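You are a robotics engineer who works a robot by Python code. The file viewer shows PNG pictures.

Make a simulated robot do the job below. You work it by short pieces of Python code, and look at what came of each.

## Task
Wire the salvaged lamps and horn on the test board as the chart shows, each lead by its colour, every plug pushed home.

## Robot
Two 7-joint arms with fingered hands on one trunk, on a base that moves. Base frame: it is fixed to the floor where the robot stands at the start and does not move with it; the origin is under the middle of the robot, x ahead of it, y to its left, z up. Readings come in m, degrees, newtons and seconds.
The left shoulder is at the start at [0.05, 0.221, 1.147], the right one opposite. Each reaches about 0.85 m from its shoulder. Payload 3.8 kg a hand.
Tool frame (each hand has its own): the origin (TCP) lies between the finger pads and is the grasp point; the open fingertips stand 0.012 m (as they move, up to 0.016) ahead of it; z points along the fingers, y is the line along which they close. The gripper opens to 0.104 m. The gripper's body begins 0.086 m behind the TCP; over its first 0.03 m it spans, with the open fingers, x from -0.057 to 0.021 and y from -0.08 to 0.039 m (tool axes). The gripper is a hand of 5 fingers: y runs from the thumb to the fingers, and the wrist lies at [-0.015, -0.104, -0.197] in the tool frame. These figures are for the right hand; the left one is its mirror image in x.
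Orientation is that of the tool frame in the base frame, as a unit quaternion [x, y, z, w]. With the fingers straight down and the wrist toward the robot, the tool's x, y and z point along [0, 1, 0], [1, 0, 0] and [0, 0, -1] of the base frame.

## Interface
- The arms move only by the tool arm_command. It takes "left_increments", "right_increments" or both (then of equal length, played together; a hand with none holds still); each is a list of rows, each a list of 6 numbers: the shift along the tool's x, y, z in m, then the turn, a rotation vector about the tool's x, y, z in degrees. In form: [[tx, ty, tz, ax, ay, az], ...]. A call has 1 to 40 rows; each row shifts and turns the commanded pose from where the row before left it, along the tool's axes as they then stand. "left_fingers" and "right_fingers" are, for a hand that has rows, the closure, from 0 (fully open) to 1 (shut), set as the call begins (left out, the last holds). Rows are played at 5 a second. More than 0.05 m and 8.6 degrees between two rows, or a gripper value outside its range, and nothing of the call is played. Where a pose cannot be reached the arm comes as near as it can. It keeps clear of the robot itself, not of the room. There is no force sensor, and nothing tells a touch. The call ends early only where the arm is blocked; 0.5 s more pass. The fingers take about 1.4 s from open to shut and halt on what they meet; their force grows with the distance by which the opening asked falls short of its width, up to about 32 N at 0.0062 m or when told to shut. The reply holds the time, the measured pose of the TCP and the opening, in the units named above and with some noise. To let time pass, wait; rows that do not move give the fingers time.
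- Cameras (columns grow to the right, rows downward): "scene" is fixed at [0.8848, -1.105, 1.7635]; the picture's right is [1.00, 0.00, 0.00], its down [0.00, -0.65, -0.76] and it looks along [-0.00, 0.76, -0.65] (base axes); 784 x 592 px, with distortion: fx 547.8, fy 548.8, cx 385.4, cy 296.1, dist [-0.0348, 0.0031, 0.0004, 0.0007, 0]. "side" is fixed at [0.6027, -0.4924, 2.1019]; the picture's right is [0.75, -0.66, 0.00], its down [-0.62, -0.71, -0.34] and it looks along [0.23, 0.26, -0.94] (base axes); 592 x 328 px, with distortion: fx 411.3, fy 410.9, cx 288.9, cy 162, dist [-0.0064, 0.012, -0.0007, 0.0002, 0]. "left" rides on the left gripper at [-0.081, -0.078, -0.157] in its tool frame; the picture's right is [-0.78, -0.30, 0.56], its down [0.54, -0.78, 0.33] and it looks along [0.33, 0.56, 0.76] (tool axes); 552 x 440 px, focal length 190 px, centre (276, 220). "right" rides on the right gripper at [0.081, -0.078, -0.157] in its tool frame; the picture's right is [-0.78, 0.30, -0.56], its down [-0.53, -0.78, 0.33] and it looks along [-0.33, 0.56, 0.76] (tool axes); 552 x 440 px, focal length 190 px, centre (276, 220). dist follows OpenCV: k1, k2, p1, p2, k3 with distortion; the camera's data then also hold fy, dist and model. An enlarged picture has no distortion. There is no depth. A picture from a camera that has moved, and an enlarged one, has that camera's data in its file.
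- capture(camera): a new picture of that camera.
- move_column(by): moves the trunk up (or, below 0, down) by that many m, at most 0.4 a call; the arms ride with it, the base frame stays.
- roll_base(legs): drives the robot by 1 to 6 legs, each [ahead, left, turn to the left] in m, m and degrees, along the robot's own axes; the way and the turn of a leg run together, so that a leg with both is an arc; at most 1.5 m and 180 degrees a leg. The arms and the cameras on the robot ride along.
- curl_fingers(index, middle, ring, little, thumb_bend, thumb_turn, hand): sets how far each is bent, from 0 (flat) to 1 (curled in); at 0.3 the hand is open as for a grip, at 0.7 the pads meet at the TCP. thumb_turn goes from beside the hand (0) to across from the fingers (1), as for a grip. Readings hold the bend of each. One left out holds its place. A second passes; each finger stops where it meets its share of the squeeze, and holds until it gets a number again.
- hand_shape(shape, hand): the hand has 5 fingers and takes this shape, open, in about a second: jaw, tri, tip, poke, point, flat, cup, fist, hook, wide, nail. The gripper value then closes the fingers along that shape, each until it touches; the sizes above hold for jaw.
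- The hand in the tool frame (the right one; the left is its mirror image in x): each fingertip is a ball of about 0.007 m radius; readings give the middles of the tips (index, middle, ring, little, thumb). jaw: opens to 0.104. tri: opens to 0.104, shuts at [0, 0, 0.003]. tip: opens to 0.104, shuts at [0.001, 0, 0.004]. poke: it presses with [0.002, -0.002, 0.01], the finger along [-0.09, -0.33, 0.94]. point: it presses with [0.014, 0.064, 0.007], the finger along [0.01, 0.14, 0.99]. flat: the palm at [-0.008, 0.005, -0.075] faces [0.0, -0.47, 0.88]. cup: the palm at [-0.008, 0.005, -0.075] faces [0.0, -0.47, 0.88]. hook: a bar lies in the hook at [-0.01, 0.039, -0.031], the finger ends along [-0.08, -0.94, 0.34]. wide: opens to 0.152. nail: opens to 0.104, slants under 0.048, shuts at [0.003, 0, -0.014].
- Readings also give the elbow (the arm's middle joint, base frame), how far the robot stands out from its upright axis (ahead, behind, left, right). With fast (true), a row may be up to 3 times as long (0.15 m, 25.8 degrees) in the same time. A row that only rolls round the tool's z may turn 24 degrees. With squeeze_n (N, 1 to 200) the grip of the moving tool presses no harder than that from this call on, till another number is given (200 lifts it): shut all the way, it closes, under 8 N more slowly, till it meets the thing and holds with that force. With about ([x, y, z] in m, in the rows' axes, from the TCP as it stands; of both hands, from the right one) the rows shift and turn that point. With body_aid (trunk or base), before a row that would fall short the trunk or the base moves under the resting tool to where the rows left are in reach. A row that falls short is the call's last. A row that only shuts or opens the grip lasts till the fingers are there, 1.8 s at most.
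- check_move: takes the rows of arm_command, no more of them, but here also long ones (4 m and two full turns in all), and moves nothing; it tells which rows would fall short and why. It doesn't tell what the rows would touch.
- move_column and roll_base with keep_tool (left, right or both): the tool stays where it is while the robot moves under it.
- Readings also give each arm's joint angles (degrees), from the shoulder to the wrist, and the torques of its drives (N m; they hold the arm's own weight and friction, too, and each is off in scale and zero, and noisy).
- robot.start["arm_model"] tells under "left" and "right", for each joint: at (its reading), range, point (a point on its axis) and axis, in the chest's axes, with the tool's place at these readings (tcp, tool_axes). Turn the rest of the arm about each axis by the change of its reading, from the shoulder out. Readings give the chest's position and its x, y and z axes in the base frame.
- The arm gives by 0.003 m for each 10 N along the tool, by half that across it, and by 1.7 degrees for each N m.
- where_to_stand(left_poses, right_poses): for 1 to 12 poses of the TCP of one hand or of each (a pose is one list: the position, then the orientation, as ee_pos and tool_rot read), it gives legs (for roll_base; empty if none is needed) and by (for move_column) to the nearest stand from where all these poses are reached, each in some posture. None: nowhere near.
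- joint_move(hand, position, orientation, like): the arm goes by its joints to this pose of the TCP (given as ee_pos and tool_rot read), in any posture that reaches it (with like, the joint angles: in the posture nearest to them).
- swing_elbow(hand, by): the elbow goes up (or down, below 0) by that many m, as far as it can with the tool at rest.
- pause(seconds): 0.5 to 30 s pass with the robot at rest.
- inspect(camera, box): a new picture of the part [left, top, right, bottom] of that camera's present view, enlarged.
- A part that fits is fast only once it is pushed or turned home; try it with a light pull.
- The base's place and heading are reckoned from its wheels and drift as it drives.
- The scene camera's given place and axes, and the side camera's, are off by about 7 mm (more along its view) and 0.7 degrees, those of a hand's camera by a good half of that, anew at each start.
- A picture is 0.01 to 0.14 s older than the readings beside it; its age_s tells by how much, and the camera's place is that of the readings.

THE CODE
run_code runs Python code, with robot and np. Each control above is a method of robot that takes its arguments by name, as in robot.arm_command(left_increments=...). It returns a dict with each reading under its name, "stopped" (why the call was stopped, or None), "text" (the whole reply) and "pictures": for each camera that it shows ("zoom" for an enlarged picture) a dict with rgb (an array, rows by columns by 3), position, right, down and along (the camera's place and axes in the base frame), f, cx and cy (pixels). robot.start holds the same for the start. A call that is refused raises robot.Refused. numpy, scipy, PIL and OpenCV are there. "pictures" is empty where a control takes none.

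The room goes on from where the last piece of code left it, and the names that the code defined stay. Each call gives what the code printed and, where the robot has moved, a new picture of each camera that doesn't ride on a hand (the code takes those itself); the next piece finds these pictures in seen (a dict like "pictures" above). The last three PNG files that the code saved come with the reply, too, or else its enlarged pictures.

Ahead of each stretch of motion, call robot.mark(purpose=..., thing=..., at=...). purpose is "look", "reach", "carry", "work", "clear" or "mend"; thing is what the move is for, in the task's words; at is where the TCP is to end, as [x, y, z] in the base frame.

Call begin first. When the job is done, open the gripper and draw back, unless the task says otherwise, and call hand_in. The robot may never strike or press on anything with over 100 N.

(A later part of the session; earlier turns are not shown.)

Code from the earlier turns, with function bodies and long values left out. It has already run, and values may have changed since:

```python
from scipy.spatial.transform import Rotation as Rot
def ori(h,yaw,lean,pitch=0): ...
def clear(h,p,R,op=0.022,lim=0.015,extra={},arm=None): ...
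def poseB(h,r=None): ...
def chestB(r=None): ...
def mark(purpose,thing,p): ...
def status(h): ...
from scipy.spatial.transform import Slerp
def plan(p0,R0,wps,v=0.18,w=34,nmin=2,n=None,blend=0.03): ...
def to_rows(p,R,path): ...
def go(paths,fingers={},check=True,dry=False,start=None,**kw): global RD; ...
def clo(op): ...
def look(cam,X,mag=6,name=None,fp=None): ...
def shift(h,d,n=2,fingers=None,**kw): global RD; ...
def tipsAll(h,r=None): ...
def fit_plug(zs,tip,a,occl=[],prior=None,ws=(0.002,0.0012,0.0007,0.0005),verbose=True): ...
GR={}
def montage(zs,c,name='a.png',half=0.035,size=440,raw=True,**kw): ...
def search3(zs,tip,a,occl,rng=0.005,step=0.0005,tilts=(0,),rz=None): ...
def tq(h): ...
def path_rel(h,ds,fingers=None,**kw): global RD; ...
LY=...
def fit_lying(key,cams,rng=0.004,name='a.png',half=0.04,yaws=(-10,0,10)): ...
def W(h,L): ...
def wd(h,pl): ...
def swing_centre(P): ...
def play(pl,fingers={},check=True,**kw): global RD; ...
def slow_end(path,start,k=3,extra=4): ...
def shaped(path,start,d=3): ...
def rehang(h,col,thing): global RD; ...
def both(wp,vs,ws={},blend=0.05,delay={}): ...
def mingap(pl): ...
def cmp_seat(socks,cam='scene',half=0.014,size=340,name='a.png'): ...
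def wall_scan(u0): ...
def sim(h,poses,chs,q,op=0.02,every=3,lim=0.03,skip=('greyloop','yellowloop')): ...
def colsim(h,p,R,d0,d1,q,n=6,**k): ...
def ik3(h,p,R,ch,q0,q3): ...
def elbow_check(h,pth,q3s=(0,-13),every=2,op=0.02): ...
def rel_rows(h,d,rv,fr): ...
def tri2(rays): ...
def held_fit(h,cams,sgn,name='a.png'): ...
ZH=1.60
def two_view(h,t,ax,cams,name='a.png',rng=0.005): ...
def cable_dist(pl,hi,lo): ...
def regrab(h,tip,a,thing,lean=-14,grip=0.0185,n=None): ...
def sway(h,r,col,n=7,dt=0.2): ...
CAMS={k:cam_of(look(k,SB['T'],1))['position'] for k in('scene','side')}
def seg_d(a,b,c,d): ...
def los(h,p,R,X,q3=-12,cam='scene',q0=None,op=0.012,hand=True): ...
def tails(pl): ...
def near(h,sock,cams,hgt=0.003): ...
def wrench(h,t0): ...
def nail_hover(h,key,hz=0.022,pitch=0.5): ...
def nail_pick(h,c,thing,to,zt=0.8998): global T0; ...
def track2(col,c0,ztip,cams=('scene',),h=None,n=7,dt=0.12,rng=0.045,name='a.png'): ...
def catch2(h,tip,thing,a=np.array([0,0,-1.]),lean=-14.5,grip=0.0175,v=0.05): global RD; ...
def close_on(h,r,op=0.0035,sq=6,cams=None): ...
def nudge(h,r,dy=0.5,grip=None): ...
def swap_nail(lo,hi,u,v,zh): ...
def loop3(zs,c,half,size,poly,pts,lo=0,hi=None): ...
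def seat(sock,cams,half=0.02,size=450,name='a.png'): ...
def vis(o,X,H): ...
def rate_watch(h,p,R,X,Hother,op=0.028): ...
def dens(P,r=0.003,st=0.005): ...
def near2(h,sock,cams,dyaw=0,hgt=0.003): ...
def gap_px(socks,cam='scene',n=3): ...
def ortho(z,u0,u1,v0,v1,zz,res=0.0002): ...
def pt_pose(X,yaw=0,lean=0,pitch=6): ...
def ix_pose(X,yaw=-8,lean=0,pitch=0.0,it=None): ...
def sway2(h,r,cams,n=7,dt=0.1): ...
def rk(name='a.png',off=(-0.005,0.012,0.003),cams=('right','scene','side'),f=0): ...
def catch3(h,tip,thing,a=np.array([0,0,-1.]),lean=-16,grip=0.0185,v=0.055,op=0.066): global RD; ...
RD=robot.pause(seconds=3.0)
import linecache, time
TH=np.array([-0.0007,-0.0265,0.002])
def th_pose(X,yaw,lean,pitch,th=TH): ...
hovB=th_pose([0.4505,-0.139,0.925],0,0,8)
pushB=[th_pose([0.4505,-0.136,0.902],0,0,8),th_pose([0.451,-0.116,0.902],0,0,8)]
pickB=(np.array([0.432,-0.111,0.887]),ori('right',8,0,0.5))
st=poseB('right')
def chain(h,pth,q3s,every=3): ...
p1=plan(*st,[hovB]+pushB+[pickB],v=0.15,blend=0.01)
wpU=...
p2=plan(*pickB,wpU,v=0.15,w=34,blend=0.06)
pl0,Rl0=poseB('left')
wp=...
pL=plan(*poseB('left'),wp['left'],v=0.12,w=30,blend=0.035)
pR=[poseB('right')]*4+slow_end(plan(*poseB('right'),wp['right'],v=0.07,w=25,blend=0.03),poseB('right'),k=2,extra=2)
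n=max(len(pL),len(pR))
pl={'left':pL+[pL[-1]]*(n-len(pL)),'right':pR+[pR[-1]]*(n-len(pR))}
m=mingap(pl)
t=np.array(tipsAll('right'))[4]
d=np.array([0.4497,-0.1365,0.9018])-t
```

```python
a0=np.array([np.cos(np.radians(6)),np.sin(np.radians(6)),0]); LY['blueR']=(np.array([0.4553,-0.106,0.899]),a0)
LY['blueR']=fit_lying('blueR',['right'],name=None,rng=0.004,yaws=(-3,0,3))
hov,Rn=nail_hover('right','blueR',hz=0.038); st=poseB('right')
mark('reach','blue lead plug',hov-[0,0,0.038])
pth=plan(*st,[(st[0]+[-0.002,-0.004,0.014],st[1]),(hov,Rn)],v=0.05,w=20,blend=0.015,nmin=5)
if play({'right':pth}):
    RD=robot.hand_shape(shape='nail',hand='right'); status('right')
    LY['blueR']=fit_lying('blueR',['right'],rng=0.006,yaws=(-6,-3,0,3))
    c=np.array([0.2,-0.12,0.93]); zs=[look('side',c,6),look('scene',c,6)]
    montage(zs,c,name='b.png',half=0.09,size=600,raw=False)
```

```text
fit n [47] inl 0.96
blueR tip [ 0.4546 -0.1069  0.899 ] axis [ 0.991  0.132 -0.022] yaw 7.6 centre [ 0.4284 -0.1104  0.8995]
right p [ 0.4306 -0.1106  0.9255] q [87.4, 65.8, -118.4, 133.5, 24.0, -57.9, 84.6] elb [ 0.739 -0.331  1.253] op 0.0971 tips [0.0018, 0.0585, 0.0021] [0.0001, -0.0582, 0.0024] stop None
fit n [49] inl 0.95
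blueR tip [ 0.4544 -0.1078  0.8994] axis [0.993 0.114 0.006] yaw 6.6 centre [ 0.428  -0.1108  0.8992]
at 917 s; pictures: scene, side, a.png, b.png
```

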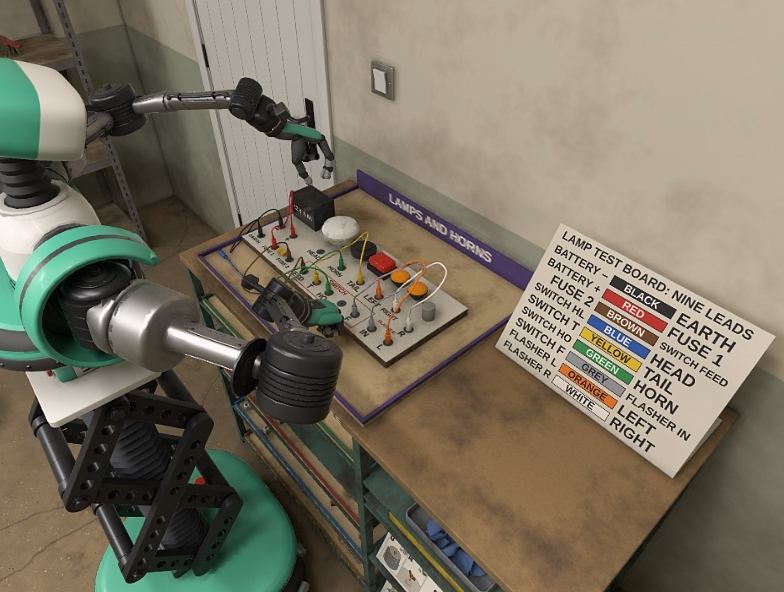

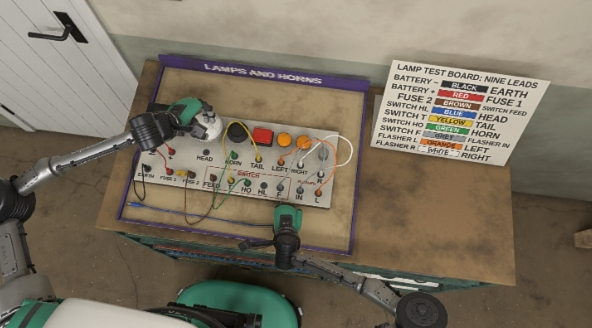

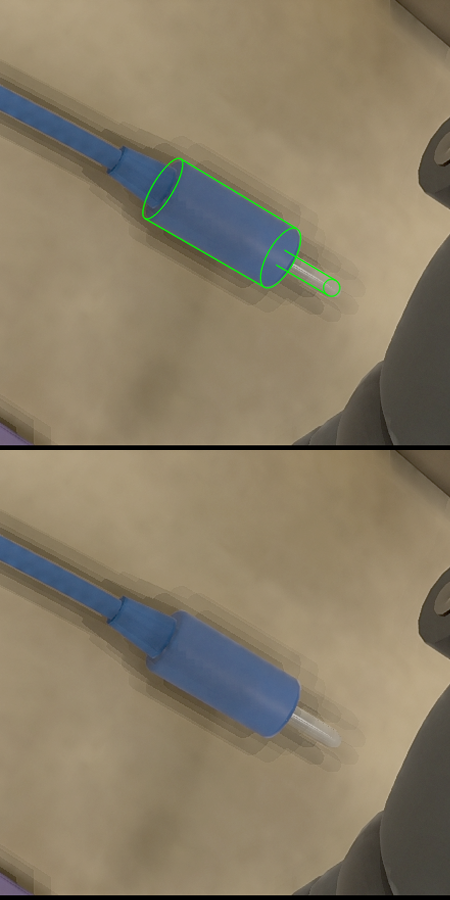

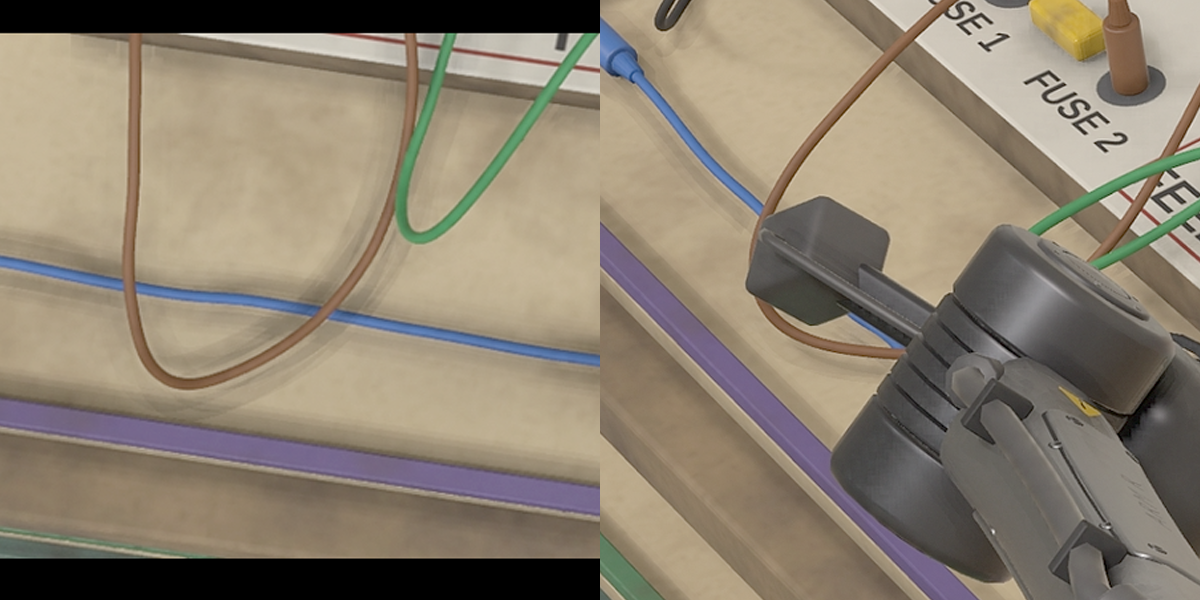

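```python
hov,Rn=nail_hover('right','blueR',hz=0.02); st=poseB('right')
sl=Slerp([0,1],Rot.from_matrix([st[1],Rn])); ss=[0.03,0.08,0.18,0.38,0.62,0.85,1.0]
pth=[(st[0]+(hov-st[0])*s,sl(s).as_matrix()) for s in ss]
print(play({'right':pth},fingers={'right':clo(0.023)},squeeze_n=5)); status('right'); T=np.array(tipsAll('right')); print(T[[0,4]].round(4))
tipG,aG=fit_lying('blueR',['right'],name=None,rng=0.003,yaws=(-3,0,3))
c=tipG-aG*0.026+[0,0,0.008]; montage([look(k,c,6 if k!='right' else 3.5) for k in('right','side')],c,half=0.045,size=520,plugs=[(tipG,aG)],balls=[T[0],T[4]],raw=False)
```

```text
True
right p [ 0.4292 -0.1102  0.9063] q [84.7, 63.8, -118.5, 131.1, 22.0, -57.7, 86.9] elb [ 0.737 -0.323  1.243] op 0.0227 tips [0.0032, 0.0188, -0.014] [0.0014, -0.019, -0.0149] stop None
[[ 0.424  -0.0919  0.9203]
 [ 0.4301 -0.1292  0.9212]]
fit n [42] inl 0.84
blueR tip [ 0.4535 -0.107   0.8978] axis [ 0.989  0.134 -0.055] yaw 7.7 centre [ 0.4273 -0.1106  0.8992]
at 920 s; pictures: scene, side, a.png
```

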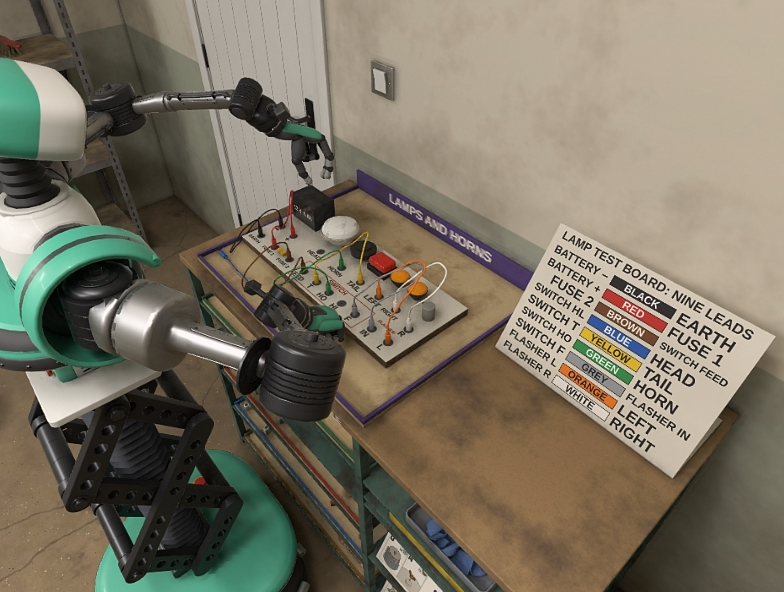

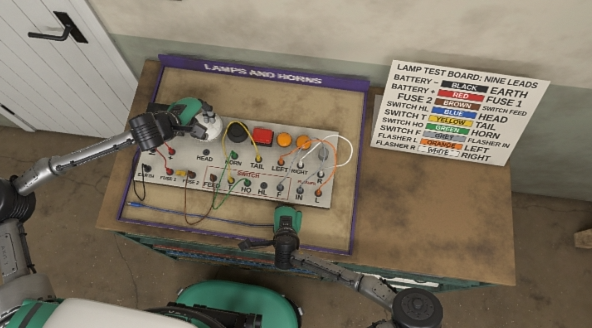

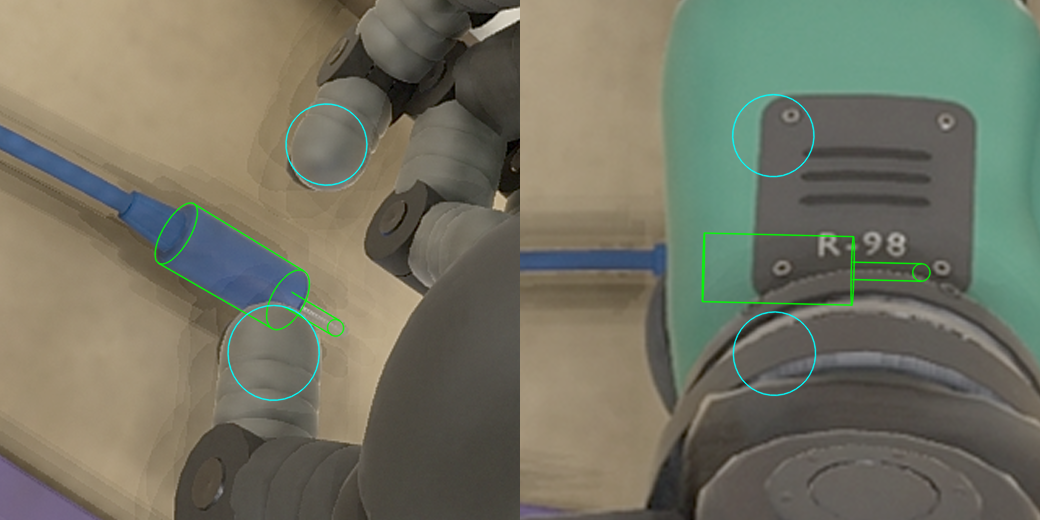

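```python
ok=nail_pick('right',np.array([0.4283,-0.1107]),'blue lead',[0.64,-0.07,1.42]); print(ok); status('right')
T=np.array(tipsAll('right')); c=(T[0]+T[4])/2; montage([look('right',c,4),look('left',c,6)],c,half=0.035,size=520,balls=[T[0],T[4]],raw=False)
c=np.array([0.07,-0.11,0.92]); zs=[look('side',c,4),look('scene',c,4.5)]
montage(zs,c,name='b.png',half=0.15,size=700,raw=False)
```

```text
[[ 0.4273 -0.0916  0.9013]
 [ 0.4333 -0.129   0.9022]] [ 1.  -0.3  3.6]
closed [[0.0036, 0.01, -0.0133], [0.0033, -0.0129, -0.0145]]
lifted [[0.0043, 0.0088, -0.0126], [0.0018, -0.0133, -0.0148]]
True
right p [ 0.4312 -0.1099  0.9178] q [86.6, 64.9, -118.5, 132.5, 23.8, -58.3, 85.8] elb [ 0.739 -0.323  1.249] op 0.0062 tips [0.0043, 0.0088, -0.0126] [0.0018, -0.0133, -0.0148] stop None
at 924 s; pictures: scene, side, a.png, b.png
```

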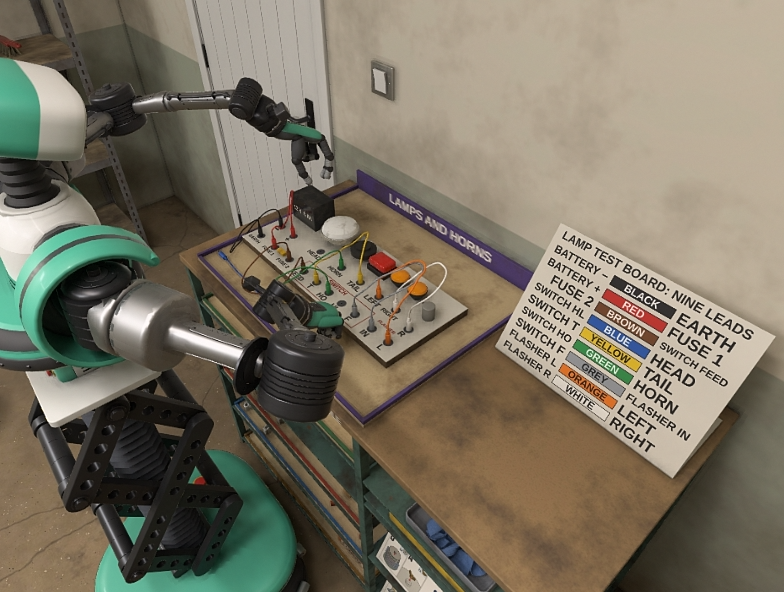

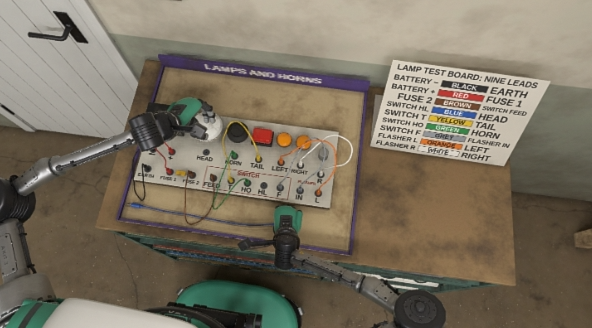

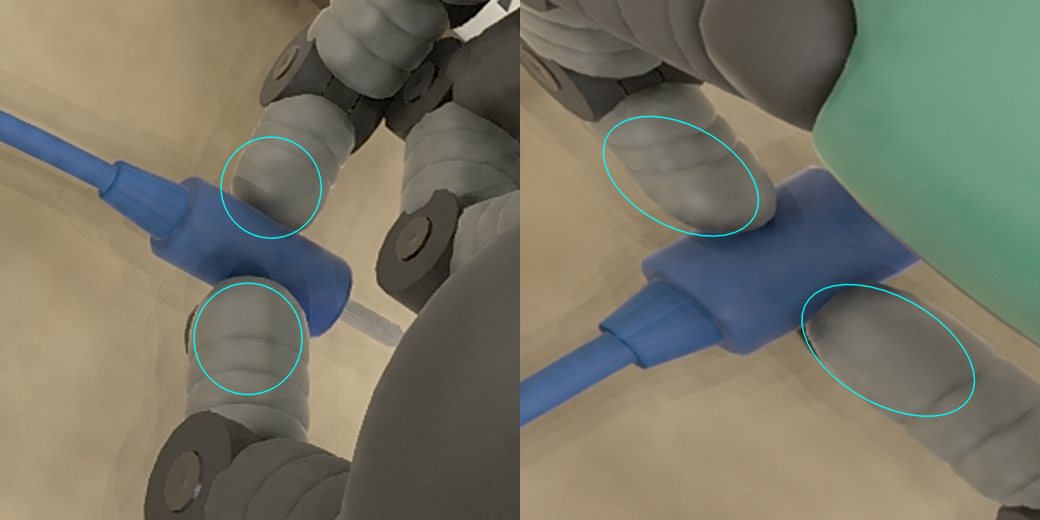

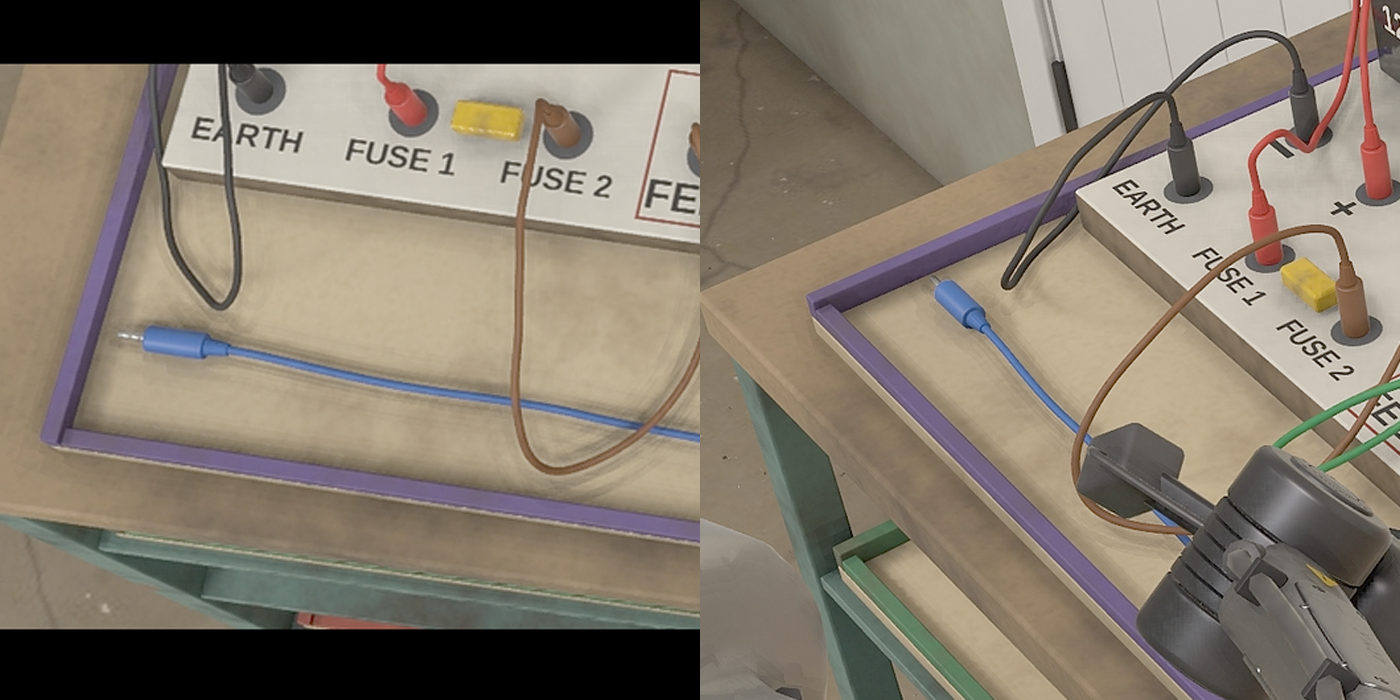

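```python
T=np.array(tipsAll('right')); c=(T[0]+T[4])/2; zs=[look('right',c,5),look('left',c,6)]
OC=[np.r_[T[0],.0068],np.r_[T[4],.008]]; a0=np.array([0.99,0.12,0.05]); a0/=np.linalg.norm(a0)
tip,a,sc=search3(zs,c+a0*0.0265-[0,0,0.001],a0,OC,0.004,tilts=(-8,-4,0,4,8)); tip,a=fit_plug(zs,tip,a,occl=OC,ws=(0.001,0.0007,0.0005))
p,R=poseB('right'); print('centre in tool',(R.T@(tip-a*0.0265-p)*1e3).round(1),(R.T@a).round(3),RD['right_fingertips'])
montage(zs,c,half=0.035,size=520,plugs=[(tip,a)],balls=[T[0],T[4]],raw=False)
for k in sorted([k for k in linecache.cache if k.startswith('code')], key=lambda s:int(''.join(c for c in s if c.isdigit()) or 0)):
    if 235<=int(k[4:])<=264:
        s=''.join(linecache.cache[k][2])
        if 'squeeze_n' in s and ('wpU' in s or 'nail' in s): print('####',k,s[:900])
```

```text
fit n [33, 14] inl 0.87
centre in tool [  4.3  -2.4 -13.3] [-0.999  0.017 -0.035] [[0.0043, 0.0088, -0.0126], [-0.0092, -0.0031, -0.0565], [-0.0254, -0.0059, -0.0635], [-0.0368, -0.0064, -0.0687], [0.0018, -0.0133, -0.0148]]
at 924 s; pictures: a.png
```

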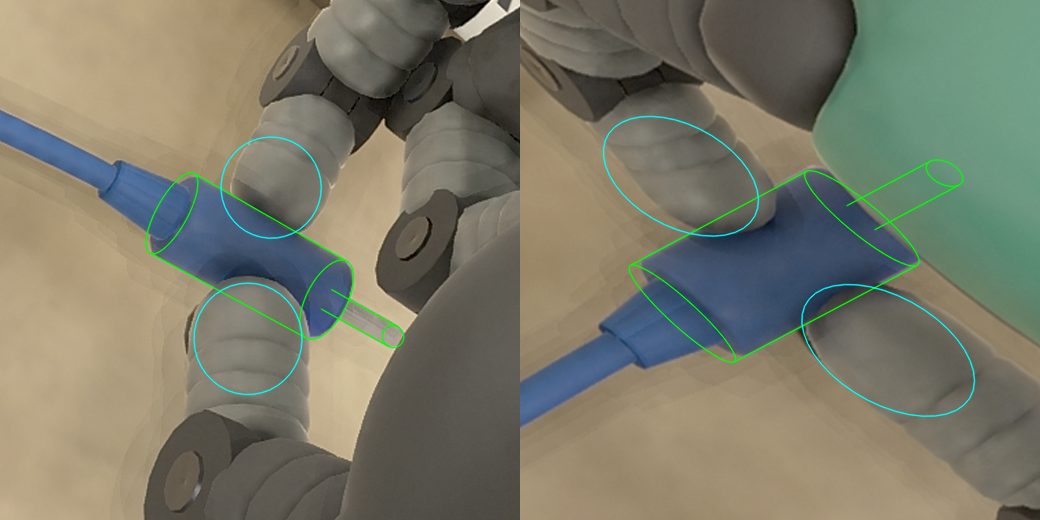

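```python
st=poseB('right')
wpD=W('right',[((0.54,-0.112,0.935),(7,5,1)),((0.655,-0.114,0.96),(8,12,3)),((0.735,-0.113,1.015),(13,24,6))])
pD=plan(*st,wpD,v=0.11,w=30,blend=0.05)
wpU=W('right',[((0.735,-0.10,1.16),(38,44,12)),((0.70,-0.085,1.31),(68,61,15)),((0.655,-0.072,1.41),(85,68,15))])
pU=plan(*pD[-1],wpU,v=0.13,w=34,blend=0.06); print(len(pD),len(pU))
chain('right',pD+pU,(-118,-90)); print([clear('right',*x,0.006,lim=0.02)[:1] for x in pD[::3]])
c=robot.check_move(right_increments=to_rows(*st,(pD+pU)[:40]))['text']; print(c[:60])
if 'every row is in reach' in c:
    mark('carry','blue lead: draw it out from under the brown loop',pD[-1][0]); print(play({'right':pD})); status('right')
    c=np.array([0.42,-0.11,0.93]); zs=[look('side',c,2.2),look('scene',c,2.5)]
    montage(zs,c,name='b.png',half=0.30,size=750,raw=False)
    c=np.array([0.25,-0.11,0.92]); zs=[look('side',c,6),look('scene',c,6)]
    montage(zs,c,name='a.png',half=0.10,size=600,raw=False)
```

```text
17 18
-118 [(132, 23, -58, 84), (134, 25, -54, 75), (133, 28, -48, 61), (131, 33, -43, 46), (130, 39, -42, 28), (129, 43, -42, 12), (130, 46, -42, 4), (133, 59, -48, -25), (132, 74, -58, -51), (127, 89, -66, -66), (119, 105, -65, -76), (112, 119, -62, -82), (111, 120, -62, -83)]
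-90 [(132, 23, -62, 74), (134, 25, -56, 69), (133, 28, -48, 60), (131, 32, -41, 51), (130, 35, -36, 39), (129, 38, -33, 29), (130, 40, -32, 23), (133, 57, -28, -6), (132, 85, -32, -45), (127, 108, -41, -71), (119, 121, -50, -83), (112, 129, -54, -89), (111, 130, -55, -89)]
[[(14, 'idxtip', 'tray')], [], [], [], [], []]
every row is in reach
right fingertips at the last pose, as 
True
right p [ 0.7353 -0.115   1.0148] q [88.8, 113.5, -104.9, 129.3, 41.7, -37.1, 19.7] elb [ 0.764 -0.558  1.276] op 0.0062 tips [0.0043, 0.0088, -0.0126] [0.0018, -0.0133, -0.0148] stop None
at 928 s; pictures: scene, side, b.png, a.png
```

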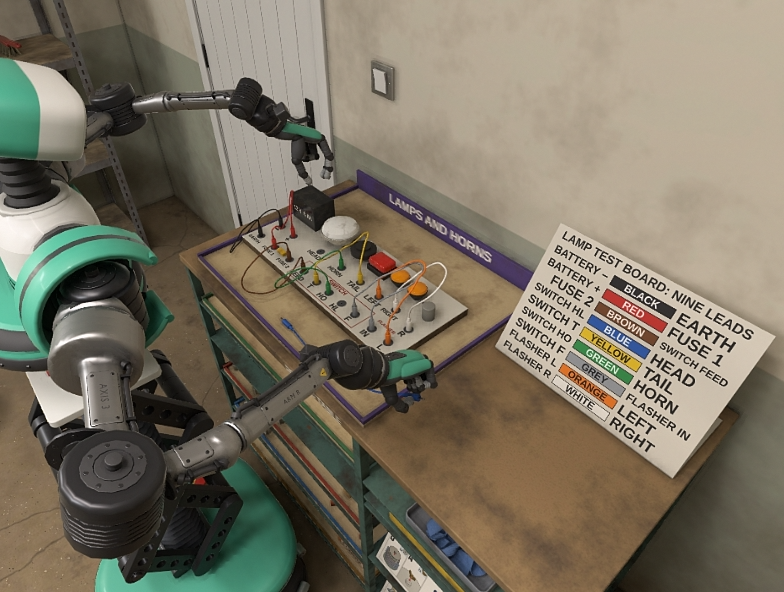

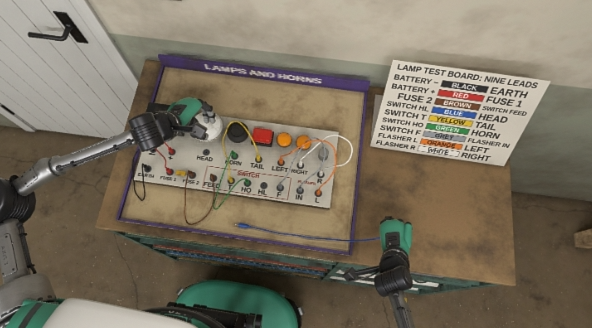

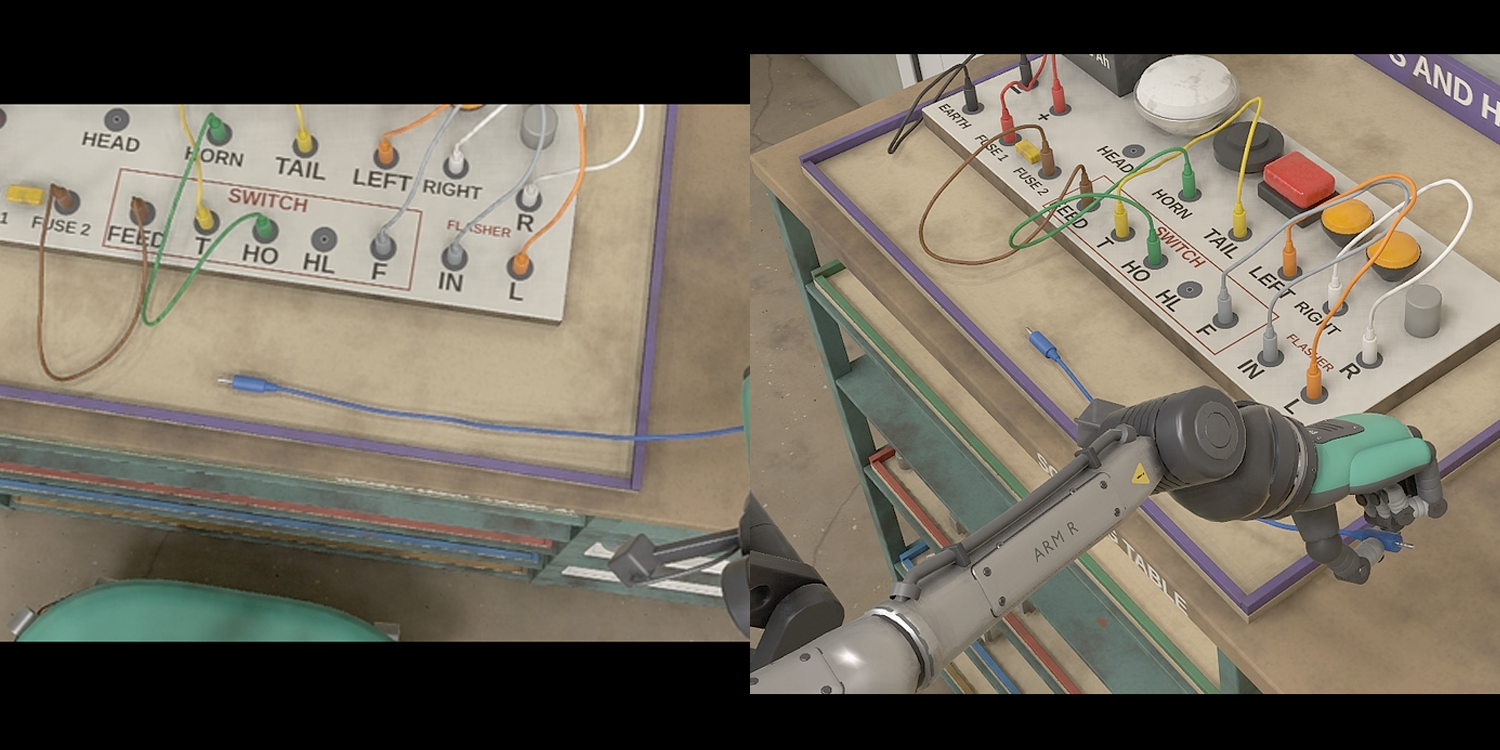

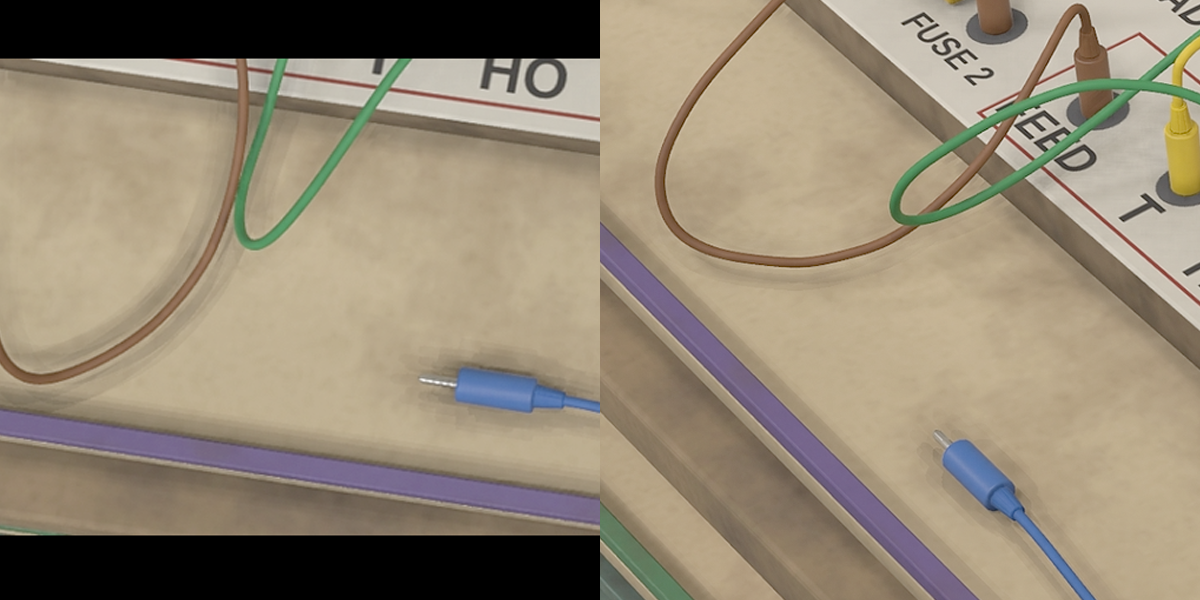

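```python
st=poseB('right')
wpU=W('right',[((0.715,-0.10,1.14),(36,43,12)),((0.64,-0.082,1.28),(66,60,15)),((0.565,-0.066,1.355),(83,67,15)),((0.55,-0.062,1.405),(85,68,15))])
pU=slow_end(plan(*st,wpU,v=0.13,w=32,blend=0.05),st,k=3,extra=3); print(len(pU),wd('right',pU[::3])[1])
stR=pU[-1]; pR=shaped(plan(*stR,W('right',[((0.52,-0.05,1.525),(85,68,15)),((0.44,0.0,1.595),(85,68,15)),((0.36,0.09,ZH),(85,68,15))]),v=0.10,w=30,blend=0.05),stR); print(len(pR),wd('right',pR[::3])[1])
chain('right',pU+pR,(-105,-80),every=4)
c=robot.check_move(right_increments=to_rows(*st,pU[1::2]+pR[::2]+[pR[-1]]))['text']; print(c[:400])
m=mingap({'right':pR,'left':[poseB('left')]*len(pR)})
if 'every row is in reach' in c:
    mark('carry','blue lead',pR[-1][0]); print(play({'right':pU})); status('right')
    c=np.array([0.53,-0.09,0.97]); zs=[look('scene',c,5),look('left',c,3),look('side',c,5)]
    montage(zs,c,name='a.png',half=0.10,size=460,raw=False)
```

```text
23 [0.318, 0.295, 0.28, 0.28, 0.293, 0.31, 0.33, 0.336]
24 [0.337, 0.35, 0.38, 0.415, 0.449, 0.48, 0.51, 0.529]
-105 [(129, 42, -36, 18), (136, 54, -36, -10), (138, 77, -41, -44), (135, 97, -45, -63), (129, 111, -43, -70), (126, 113, -44, -68), (125, 113, -45, -67), (118, 114, -47, -62), (107, 116, -47, -58), (96, 118, -44, -55), (84, 118, -40, -55), (74, 120, -37, -57), (73, 120, -37, -57)]
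-80 [(129, 35, -29, 34), (136, 44, -23, 11), (138, 82, -22, -38), (135, 110, -31, -69), (129, 119, -37, -74), (126, 118, -41, -70), (125, 117, -42, -69), (118, 114, -47, -62), (107, 110, -52, -55), (96, 106, -52, -51), (84, 101, -50, -50), (74, 99, -48, -51), (73, 99, -48, -51)]
every row is in reach
right fingertips at the last pose, as now bent (base frame): [[0.838, -0.123, 1.6], [0.819, -0.158, 1.624], [0.823, -0.165, 1.64], [0.825, -0.168, 1.653], [0.849, -0.141, 1.596]]
min gap 0.224 dist [0.42, 0.43, 0.44, 0.45, 0.47, 0.48, 0.48, 0.48, 0.47, 0.46, 0.46, 0.46]
True
right p [ 0.5512 -0.0622  1.4025] q [103.3, 100.7, -64.2, 126.0, 121.0, -38.9, -72.5] elb [ 0.774 -0.499  1.287] op 0.0069 tips [0.004, 0.0096, -0.014] [0.0032, -0.0126, -0.0148] stop None
at 932 s; pictures: scene, side, a.png
```

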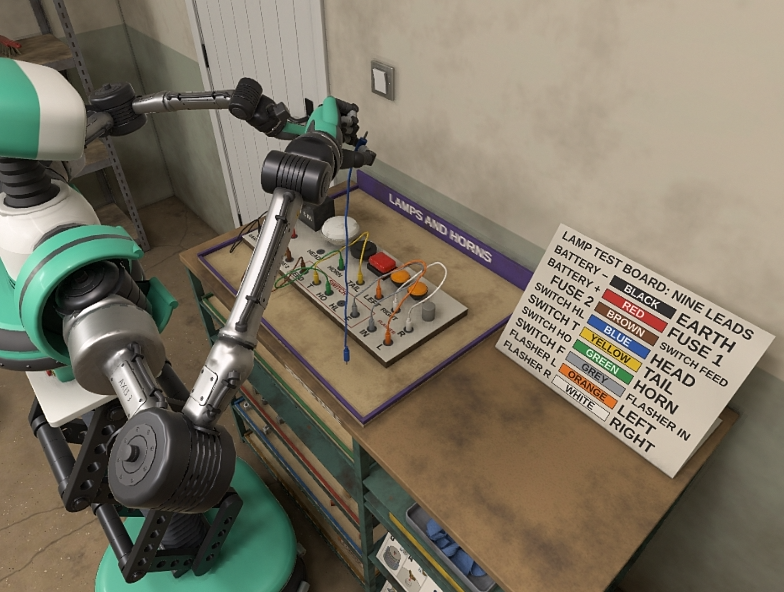

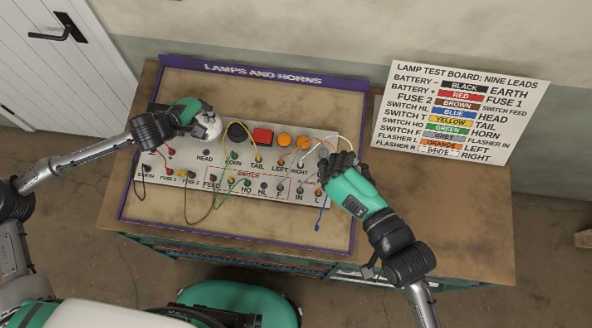

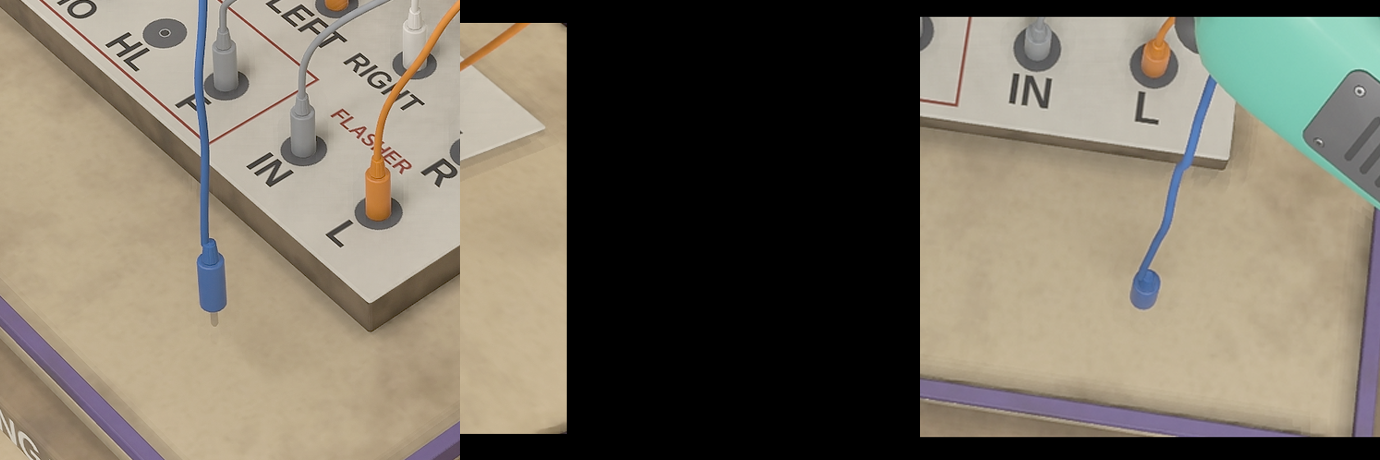

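```python
stR=poseB('right'); pR=shaped(plan(*stR,W('right',[((0.52,-0.05,1.53),(85,68,15)),((0.44,0.0,1.595),(85,68,15)),((0.36,0.09,ZH),(85,68,15))]),v=0.10,w=30,blend=0.05),stR)
mark('carry','blue lead',pR[-1][0]); print(play({'right':pR})); status('right')
ph=poseB('right')[0]
out=track2('blue',(ph+[-0.012,-0.03,0])[:2],ph[2]-0.466,cams=('scene','left'),h='left',rng=0.05); c0,S_,dd=swing_centre(out)
```

```text
True
right p [0.358  0.0904 1.6009] q [121.9, 34.2, -64.9, 73.2, 89.4, -55.0, -51.8] elb [ 0.623 -0.254  1.421] op 0.0069 tips [0.004, 0.0096, -0.014] [0.0023, -0.0127, -0.0148] stop None
[[ 0.3366  0.0664  1.1606  0.0261 -0.0022 -0.9997  1.1341  3.9   ]
 [ 0.3603  0.077   1.163   0.0623  0.0481 -0.9969  1.1366  1.2   ]
 [ 0.3686  0.0667  1.1615  0.0017 -0.0528 -0.9986  1.135   2.7   ]
 [ 0.3501  0.0511  1.1576  0.0123 -0.0147 -0.9998  1.1311  3.3   ]
 [ 0.3289  0.0489  1.1576 -0.0111 -0.0255 -0.9996  1.1311  0.9   ]
 [ 0.3363  0.0643  1.1637  0.0744 -0.0378 -0.9965  1.1373  3.    ]
 [ 0.3587  0.0758  1.1626  0.0573  0.0438 -0.9974  1.1362  0.4   ]]
centre [0.3487 0.0618] amp [0.023 0.01 ] dir 30 rms 0.0007
at 939 s; pictures: scene, side, a.png
```

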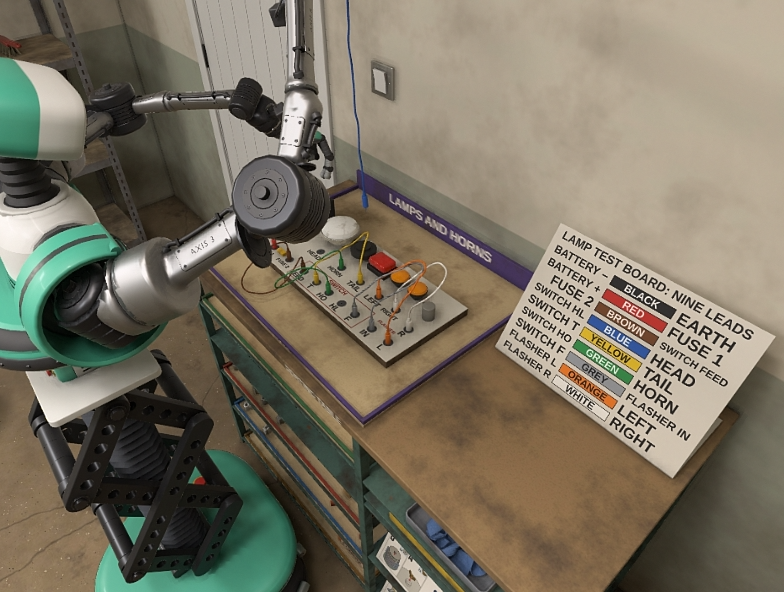

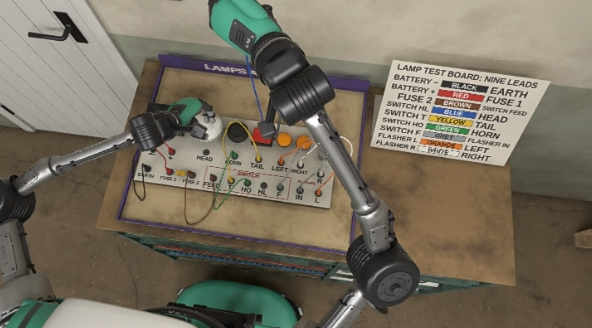

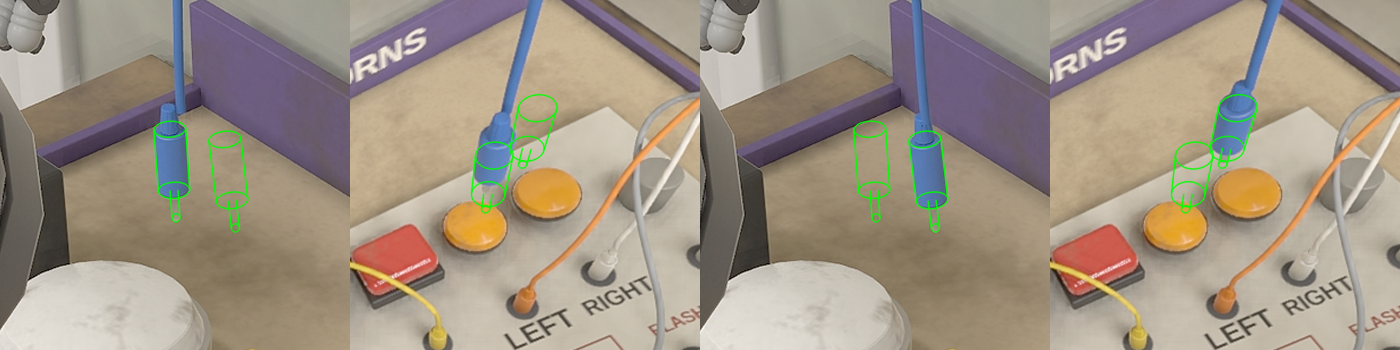

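```python
tipH=np.r_[c0,1.1342]
if catch3('left',tipH,'blue lead hanging plug'):
    r=sway2('left',(tipH,np.array([0,0,-1.])),['left','scene'],n=7,dt=0.1)
    r2=two_view('left',r[2],r[3],['left','scene'],rng=0.005)
```

```text
left p [0.3467 0.0605 1.1679] q [96.0, 17.3, -83.4, 86.3, 63.2, -72.6, 77.7] elb [-0.018 -0.181  1.306] op 0.0249 tips [-0.0093, 0.0195, 0.0039] [-0.0001, -0.0206, 0.0031] stop None
[[-1.8  0.   2.4]
 [-1.8  0.1  2.4]
 [-1.8  0.   2.4]
 [-1.8  0.   2.3]
 [-1.8  0.   2.4]
 [-1.8  0.1  2.4]
 [-1.8  0.   2.4]]
left tip [ 5.9  0.4 33.4] axis [0.24  0.01  0.971] tilt 13.9 at tips xy [-1.5  0.1] grip from front 17.3 | board tip [0.3501 0.0606 1.1341] axis [ 0.034  0.002 -0.999]
fit n [40, 50] inl 1.00
left tip [ 5.9  0.5 33.5] axis [0.241 0.014 0.97 ] tilt 14.0 at tips xy [-1.5  0.1] grip from front 17.4 | board tip [0.3501 0.0608 1.134 ] axis [ 0.033  0.006 -0.999]
at 947 s; pictures: scene, side, a.png
```

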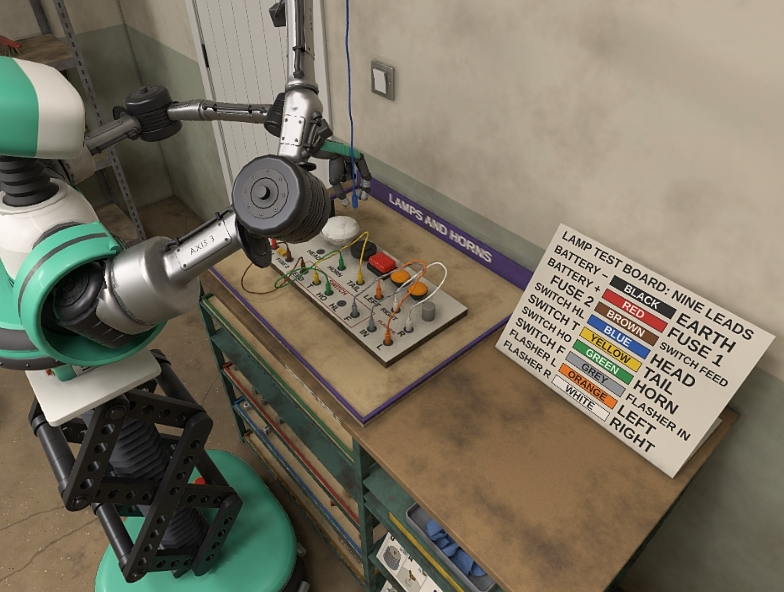

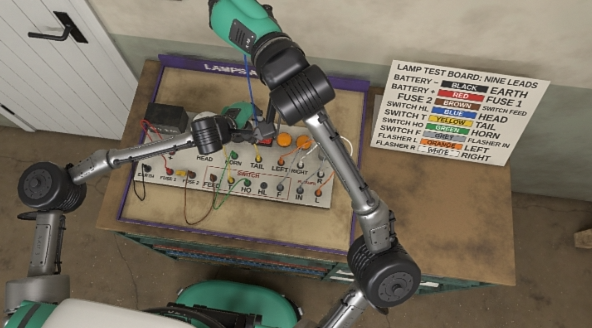

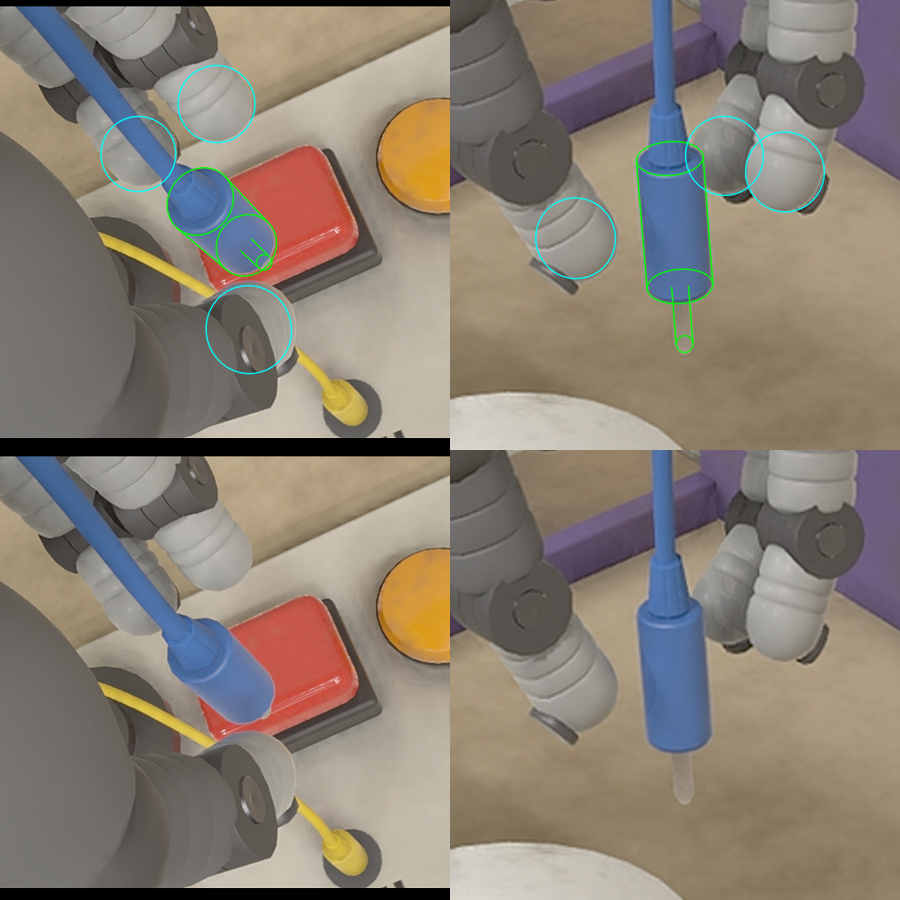

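```python
shift('left',[0.0011,0,0.0006],n=1,fingers=clo(0.0035),squeeze_n=6)
h='left'
if RD[h+'_fingertips'][0][1]-RD[h+'_fingertips'][4][1]>0.0235: shift(h,[0,0,0],n=1)
Ft=np.array(RD[h+'_fingertips']); print(Ft[[0,1,4]].tolist())
r=two_view(h,np.array([0.0058,Ft[4,1]+0.0095,0.0348]),np.array([0.2,-0.04,0.979]),[h,'scene'],rng=0.003); GR[h]=(r[2],r[3])
wp=swap_nail('left','right',0.325,0.055,1.565); pl=go(wp,v=.16,w=34,blend=.06,dry=True); m=mingap(pl); cable_dist(pl,'right','left')
dl=wd('left',pl['left'][::3])[1]; dr=wd('right',pl['right'][::3])[1]; print(dl,dr)
```

```text
[[-0.0095, 0.0071, 0.0033], [0.0084, 0.0106, 0.0039], [-0.0005, -0.0108, 0.0028]]
fit n [12, 26] inl 1.00
left tip [ 5.8  1.1 32.9] axis [0.17  0.01  0.985] tilt 9.8 at tips xy [0.7 0.8] grip from front 16.3 | board tip [0.35   0.0612 1.134 ] axis [ 0.105  0.003 -0.994]
CHECK 26 every row is in reach
left 
min gap 0.125 dist [0.43, 0.4, 0.37, 0.36, 0.33, 0.32, 0.34, 0.33, 0.32, 0.33, 0.34, 0.36, 0.39]
tail to tail [0.394, 0.382, 0.364, 0.347, 0.337, 0.331, 0.324, 0.311, 0.299, 0.292, 0.291, 0.296, 0.303, 0.302, 0.294, 0.288, 0.288, 0.294, 0.304, 0.309, 0.31, 0.316, 0.332, 0.352, 0.366, 0.371]
[0.493, 0.488, 0.487, 0.485, 0.482, 0.482, 0.49, 0.512, 0.538] [0.53, 0.516, 0.514, 0.522, 0.538, 0.515, 0.481, 0.444, 0.425]
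at 948 s; pictures: scene, side, a.png
```

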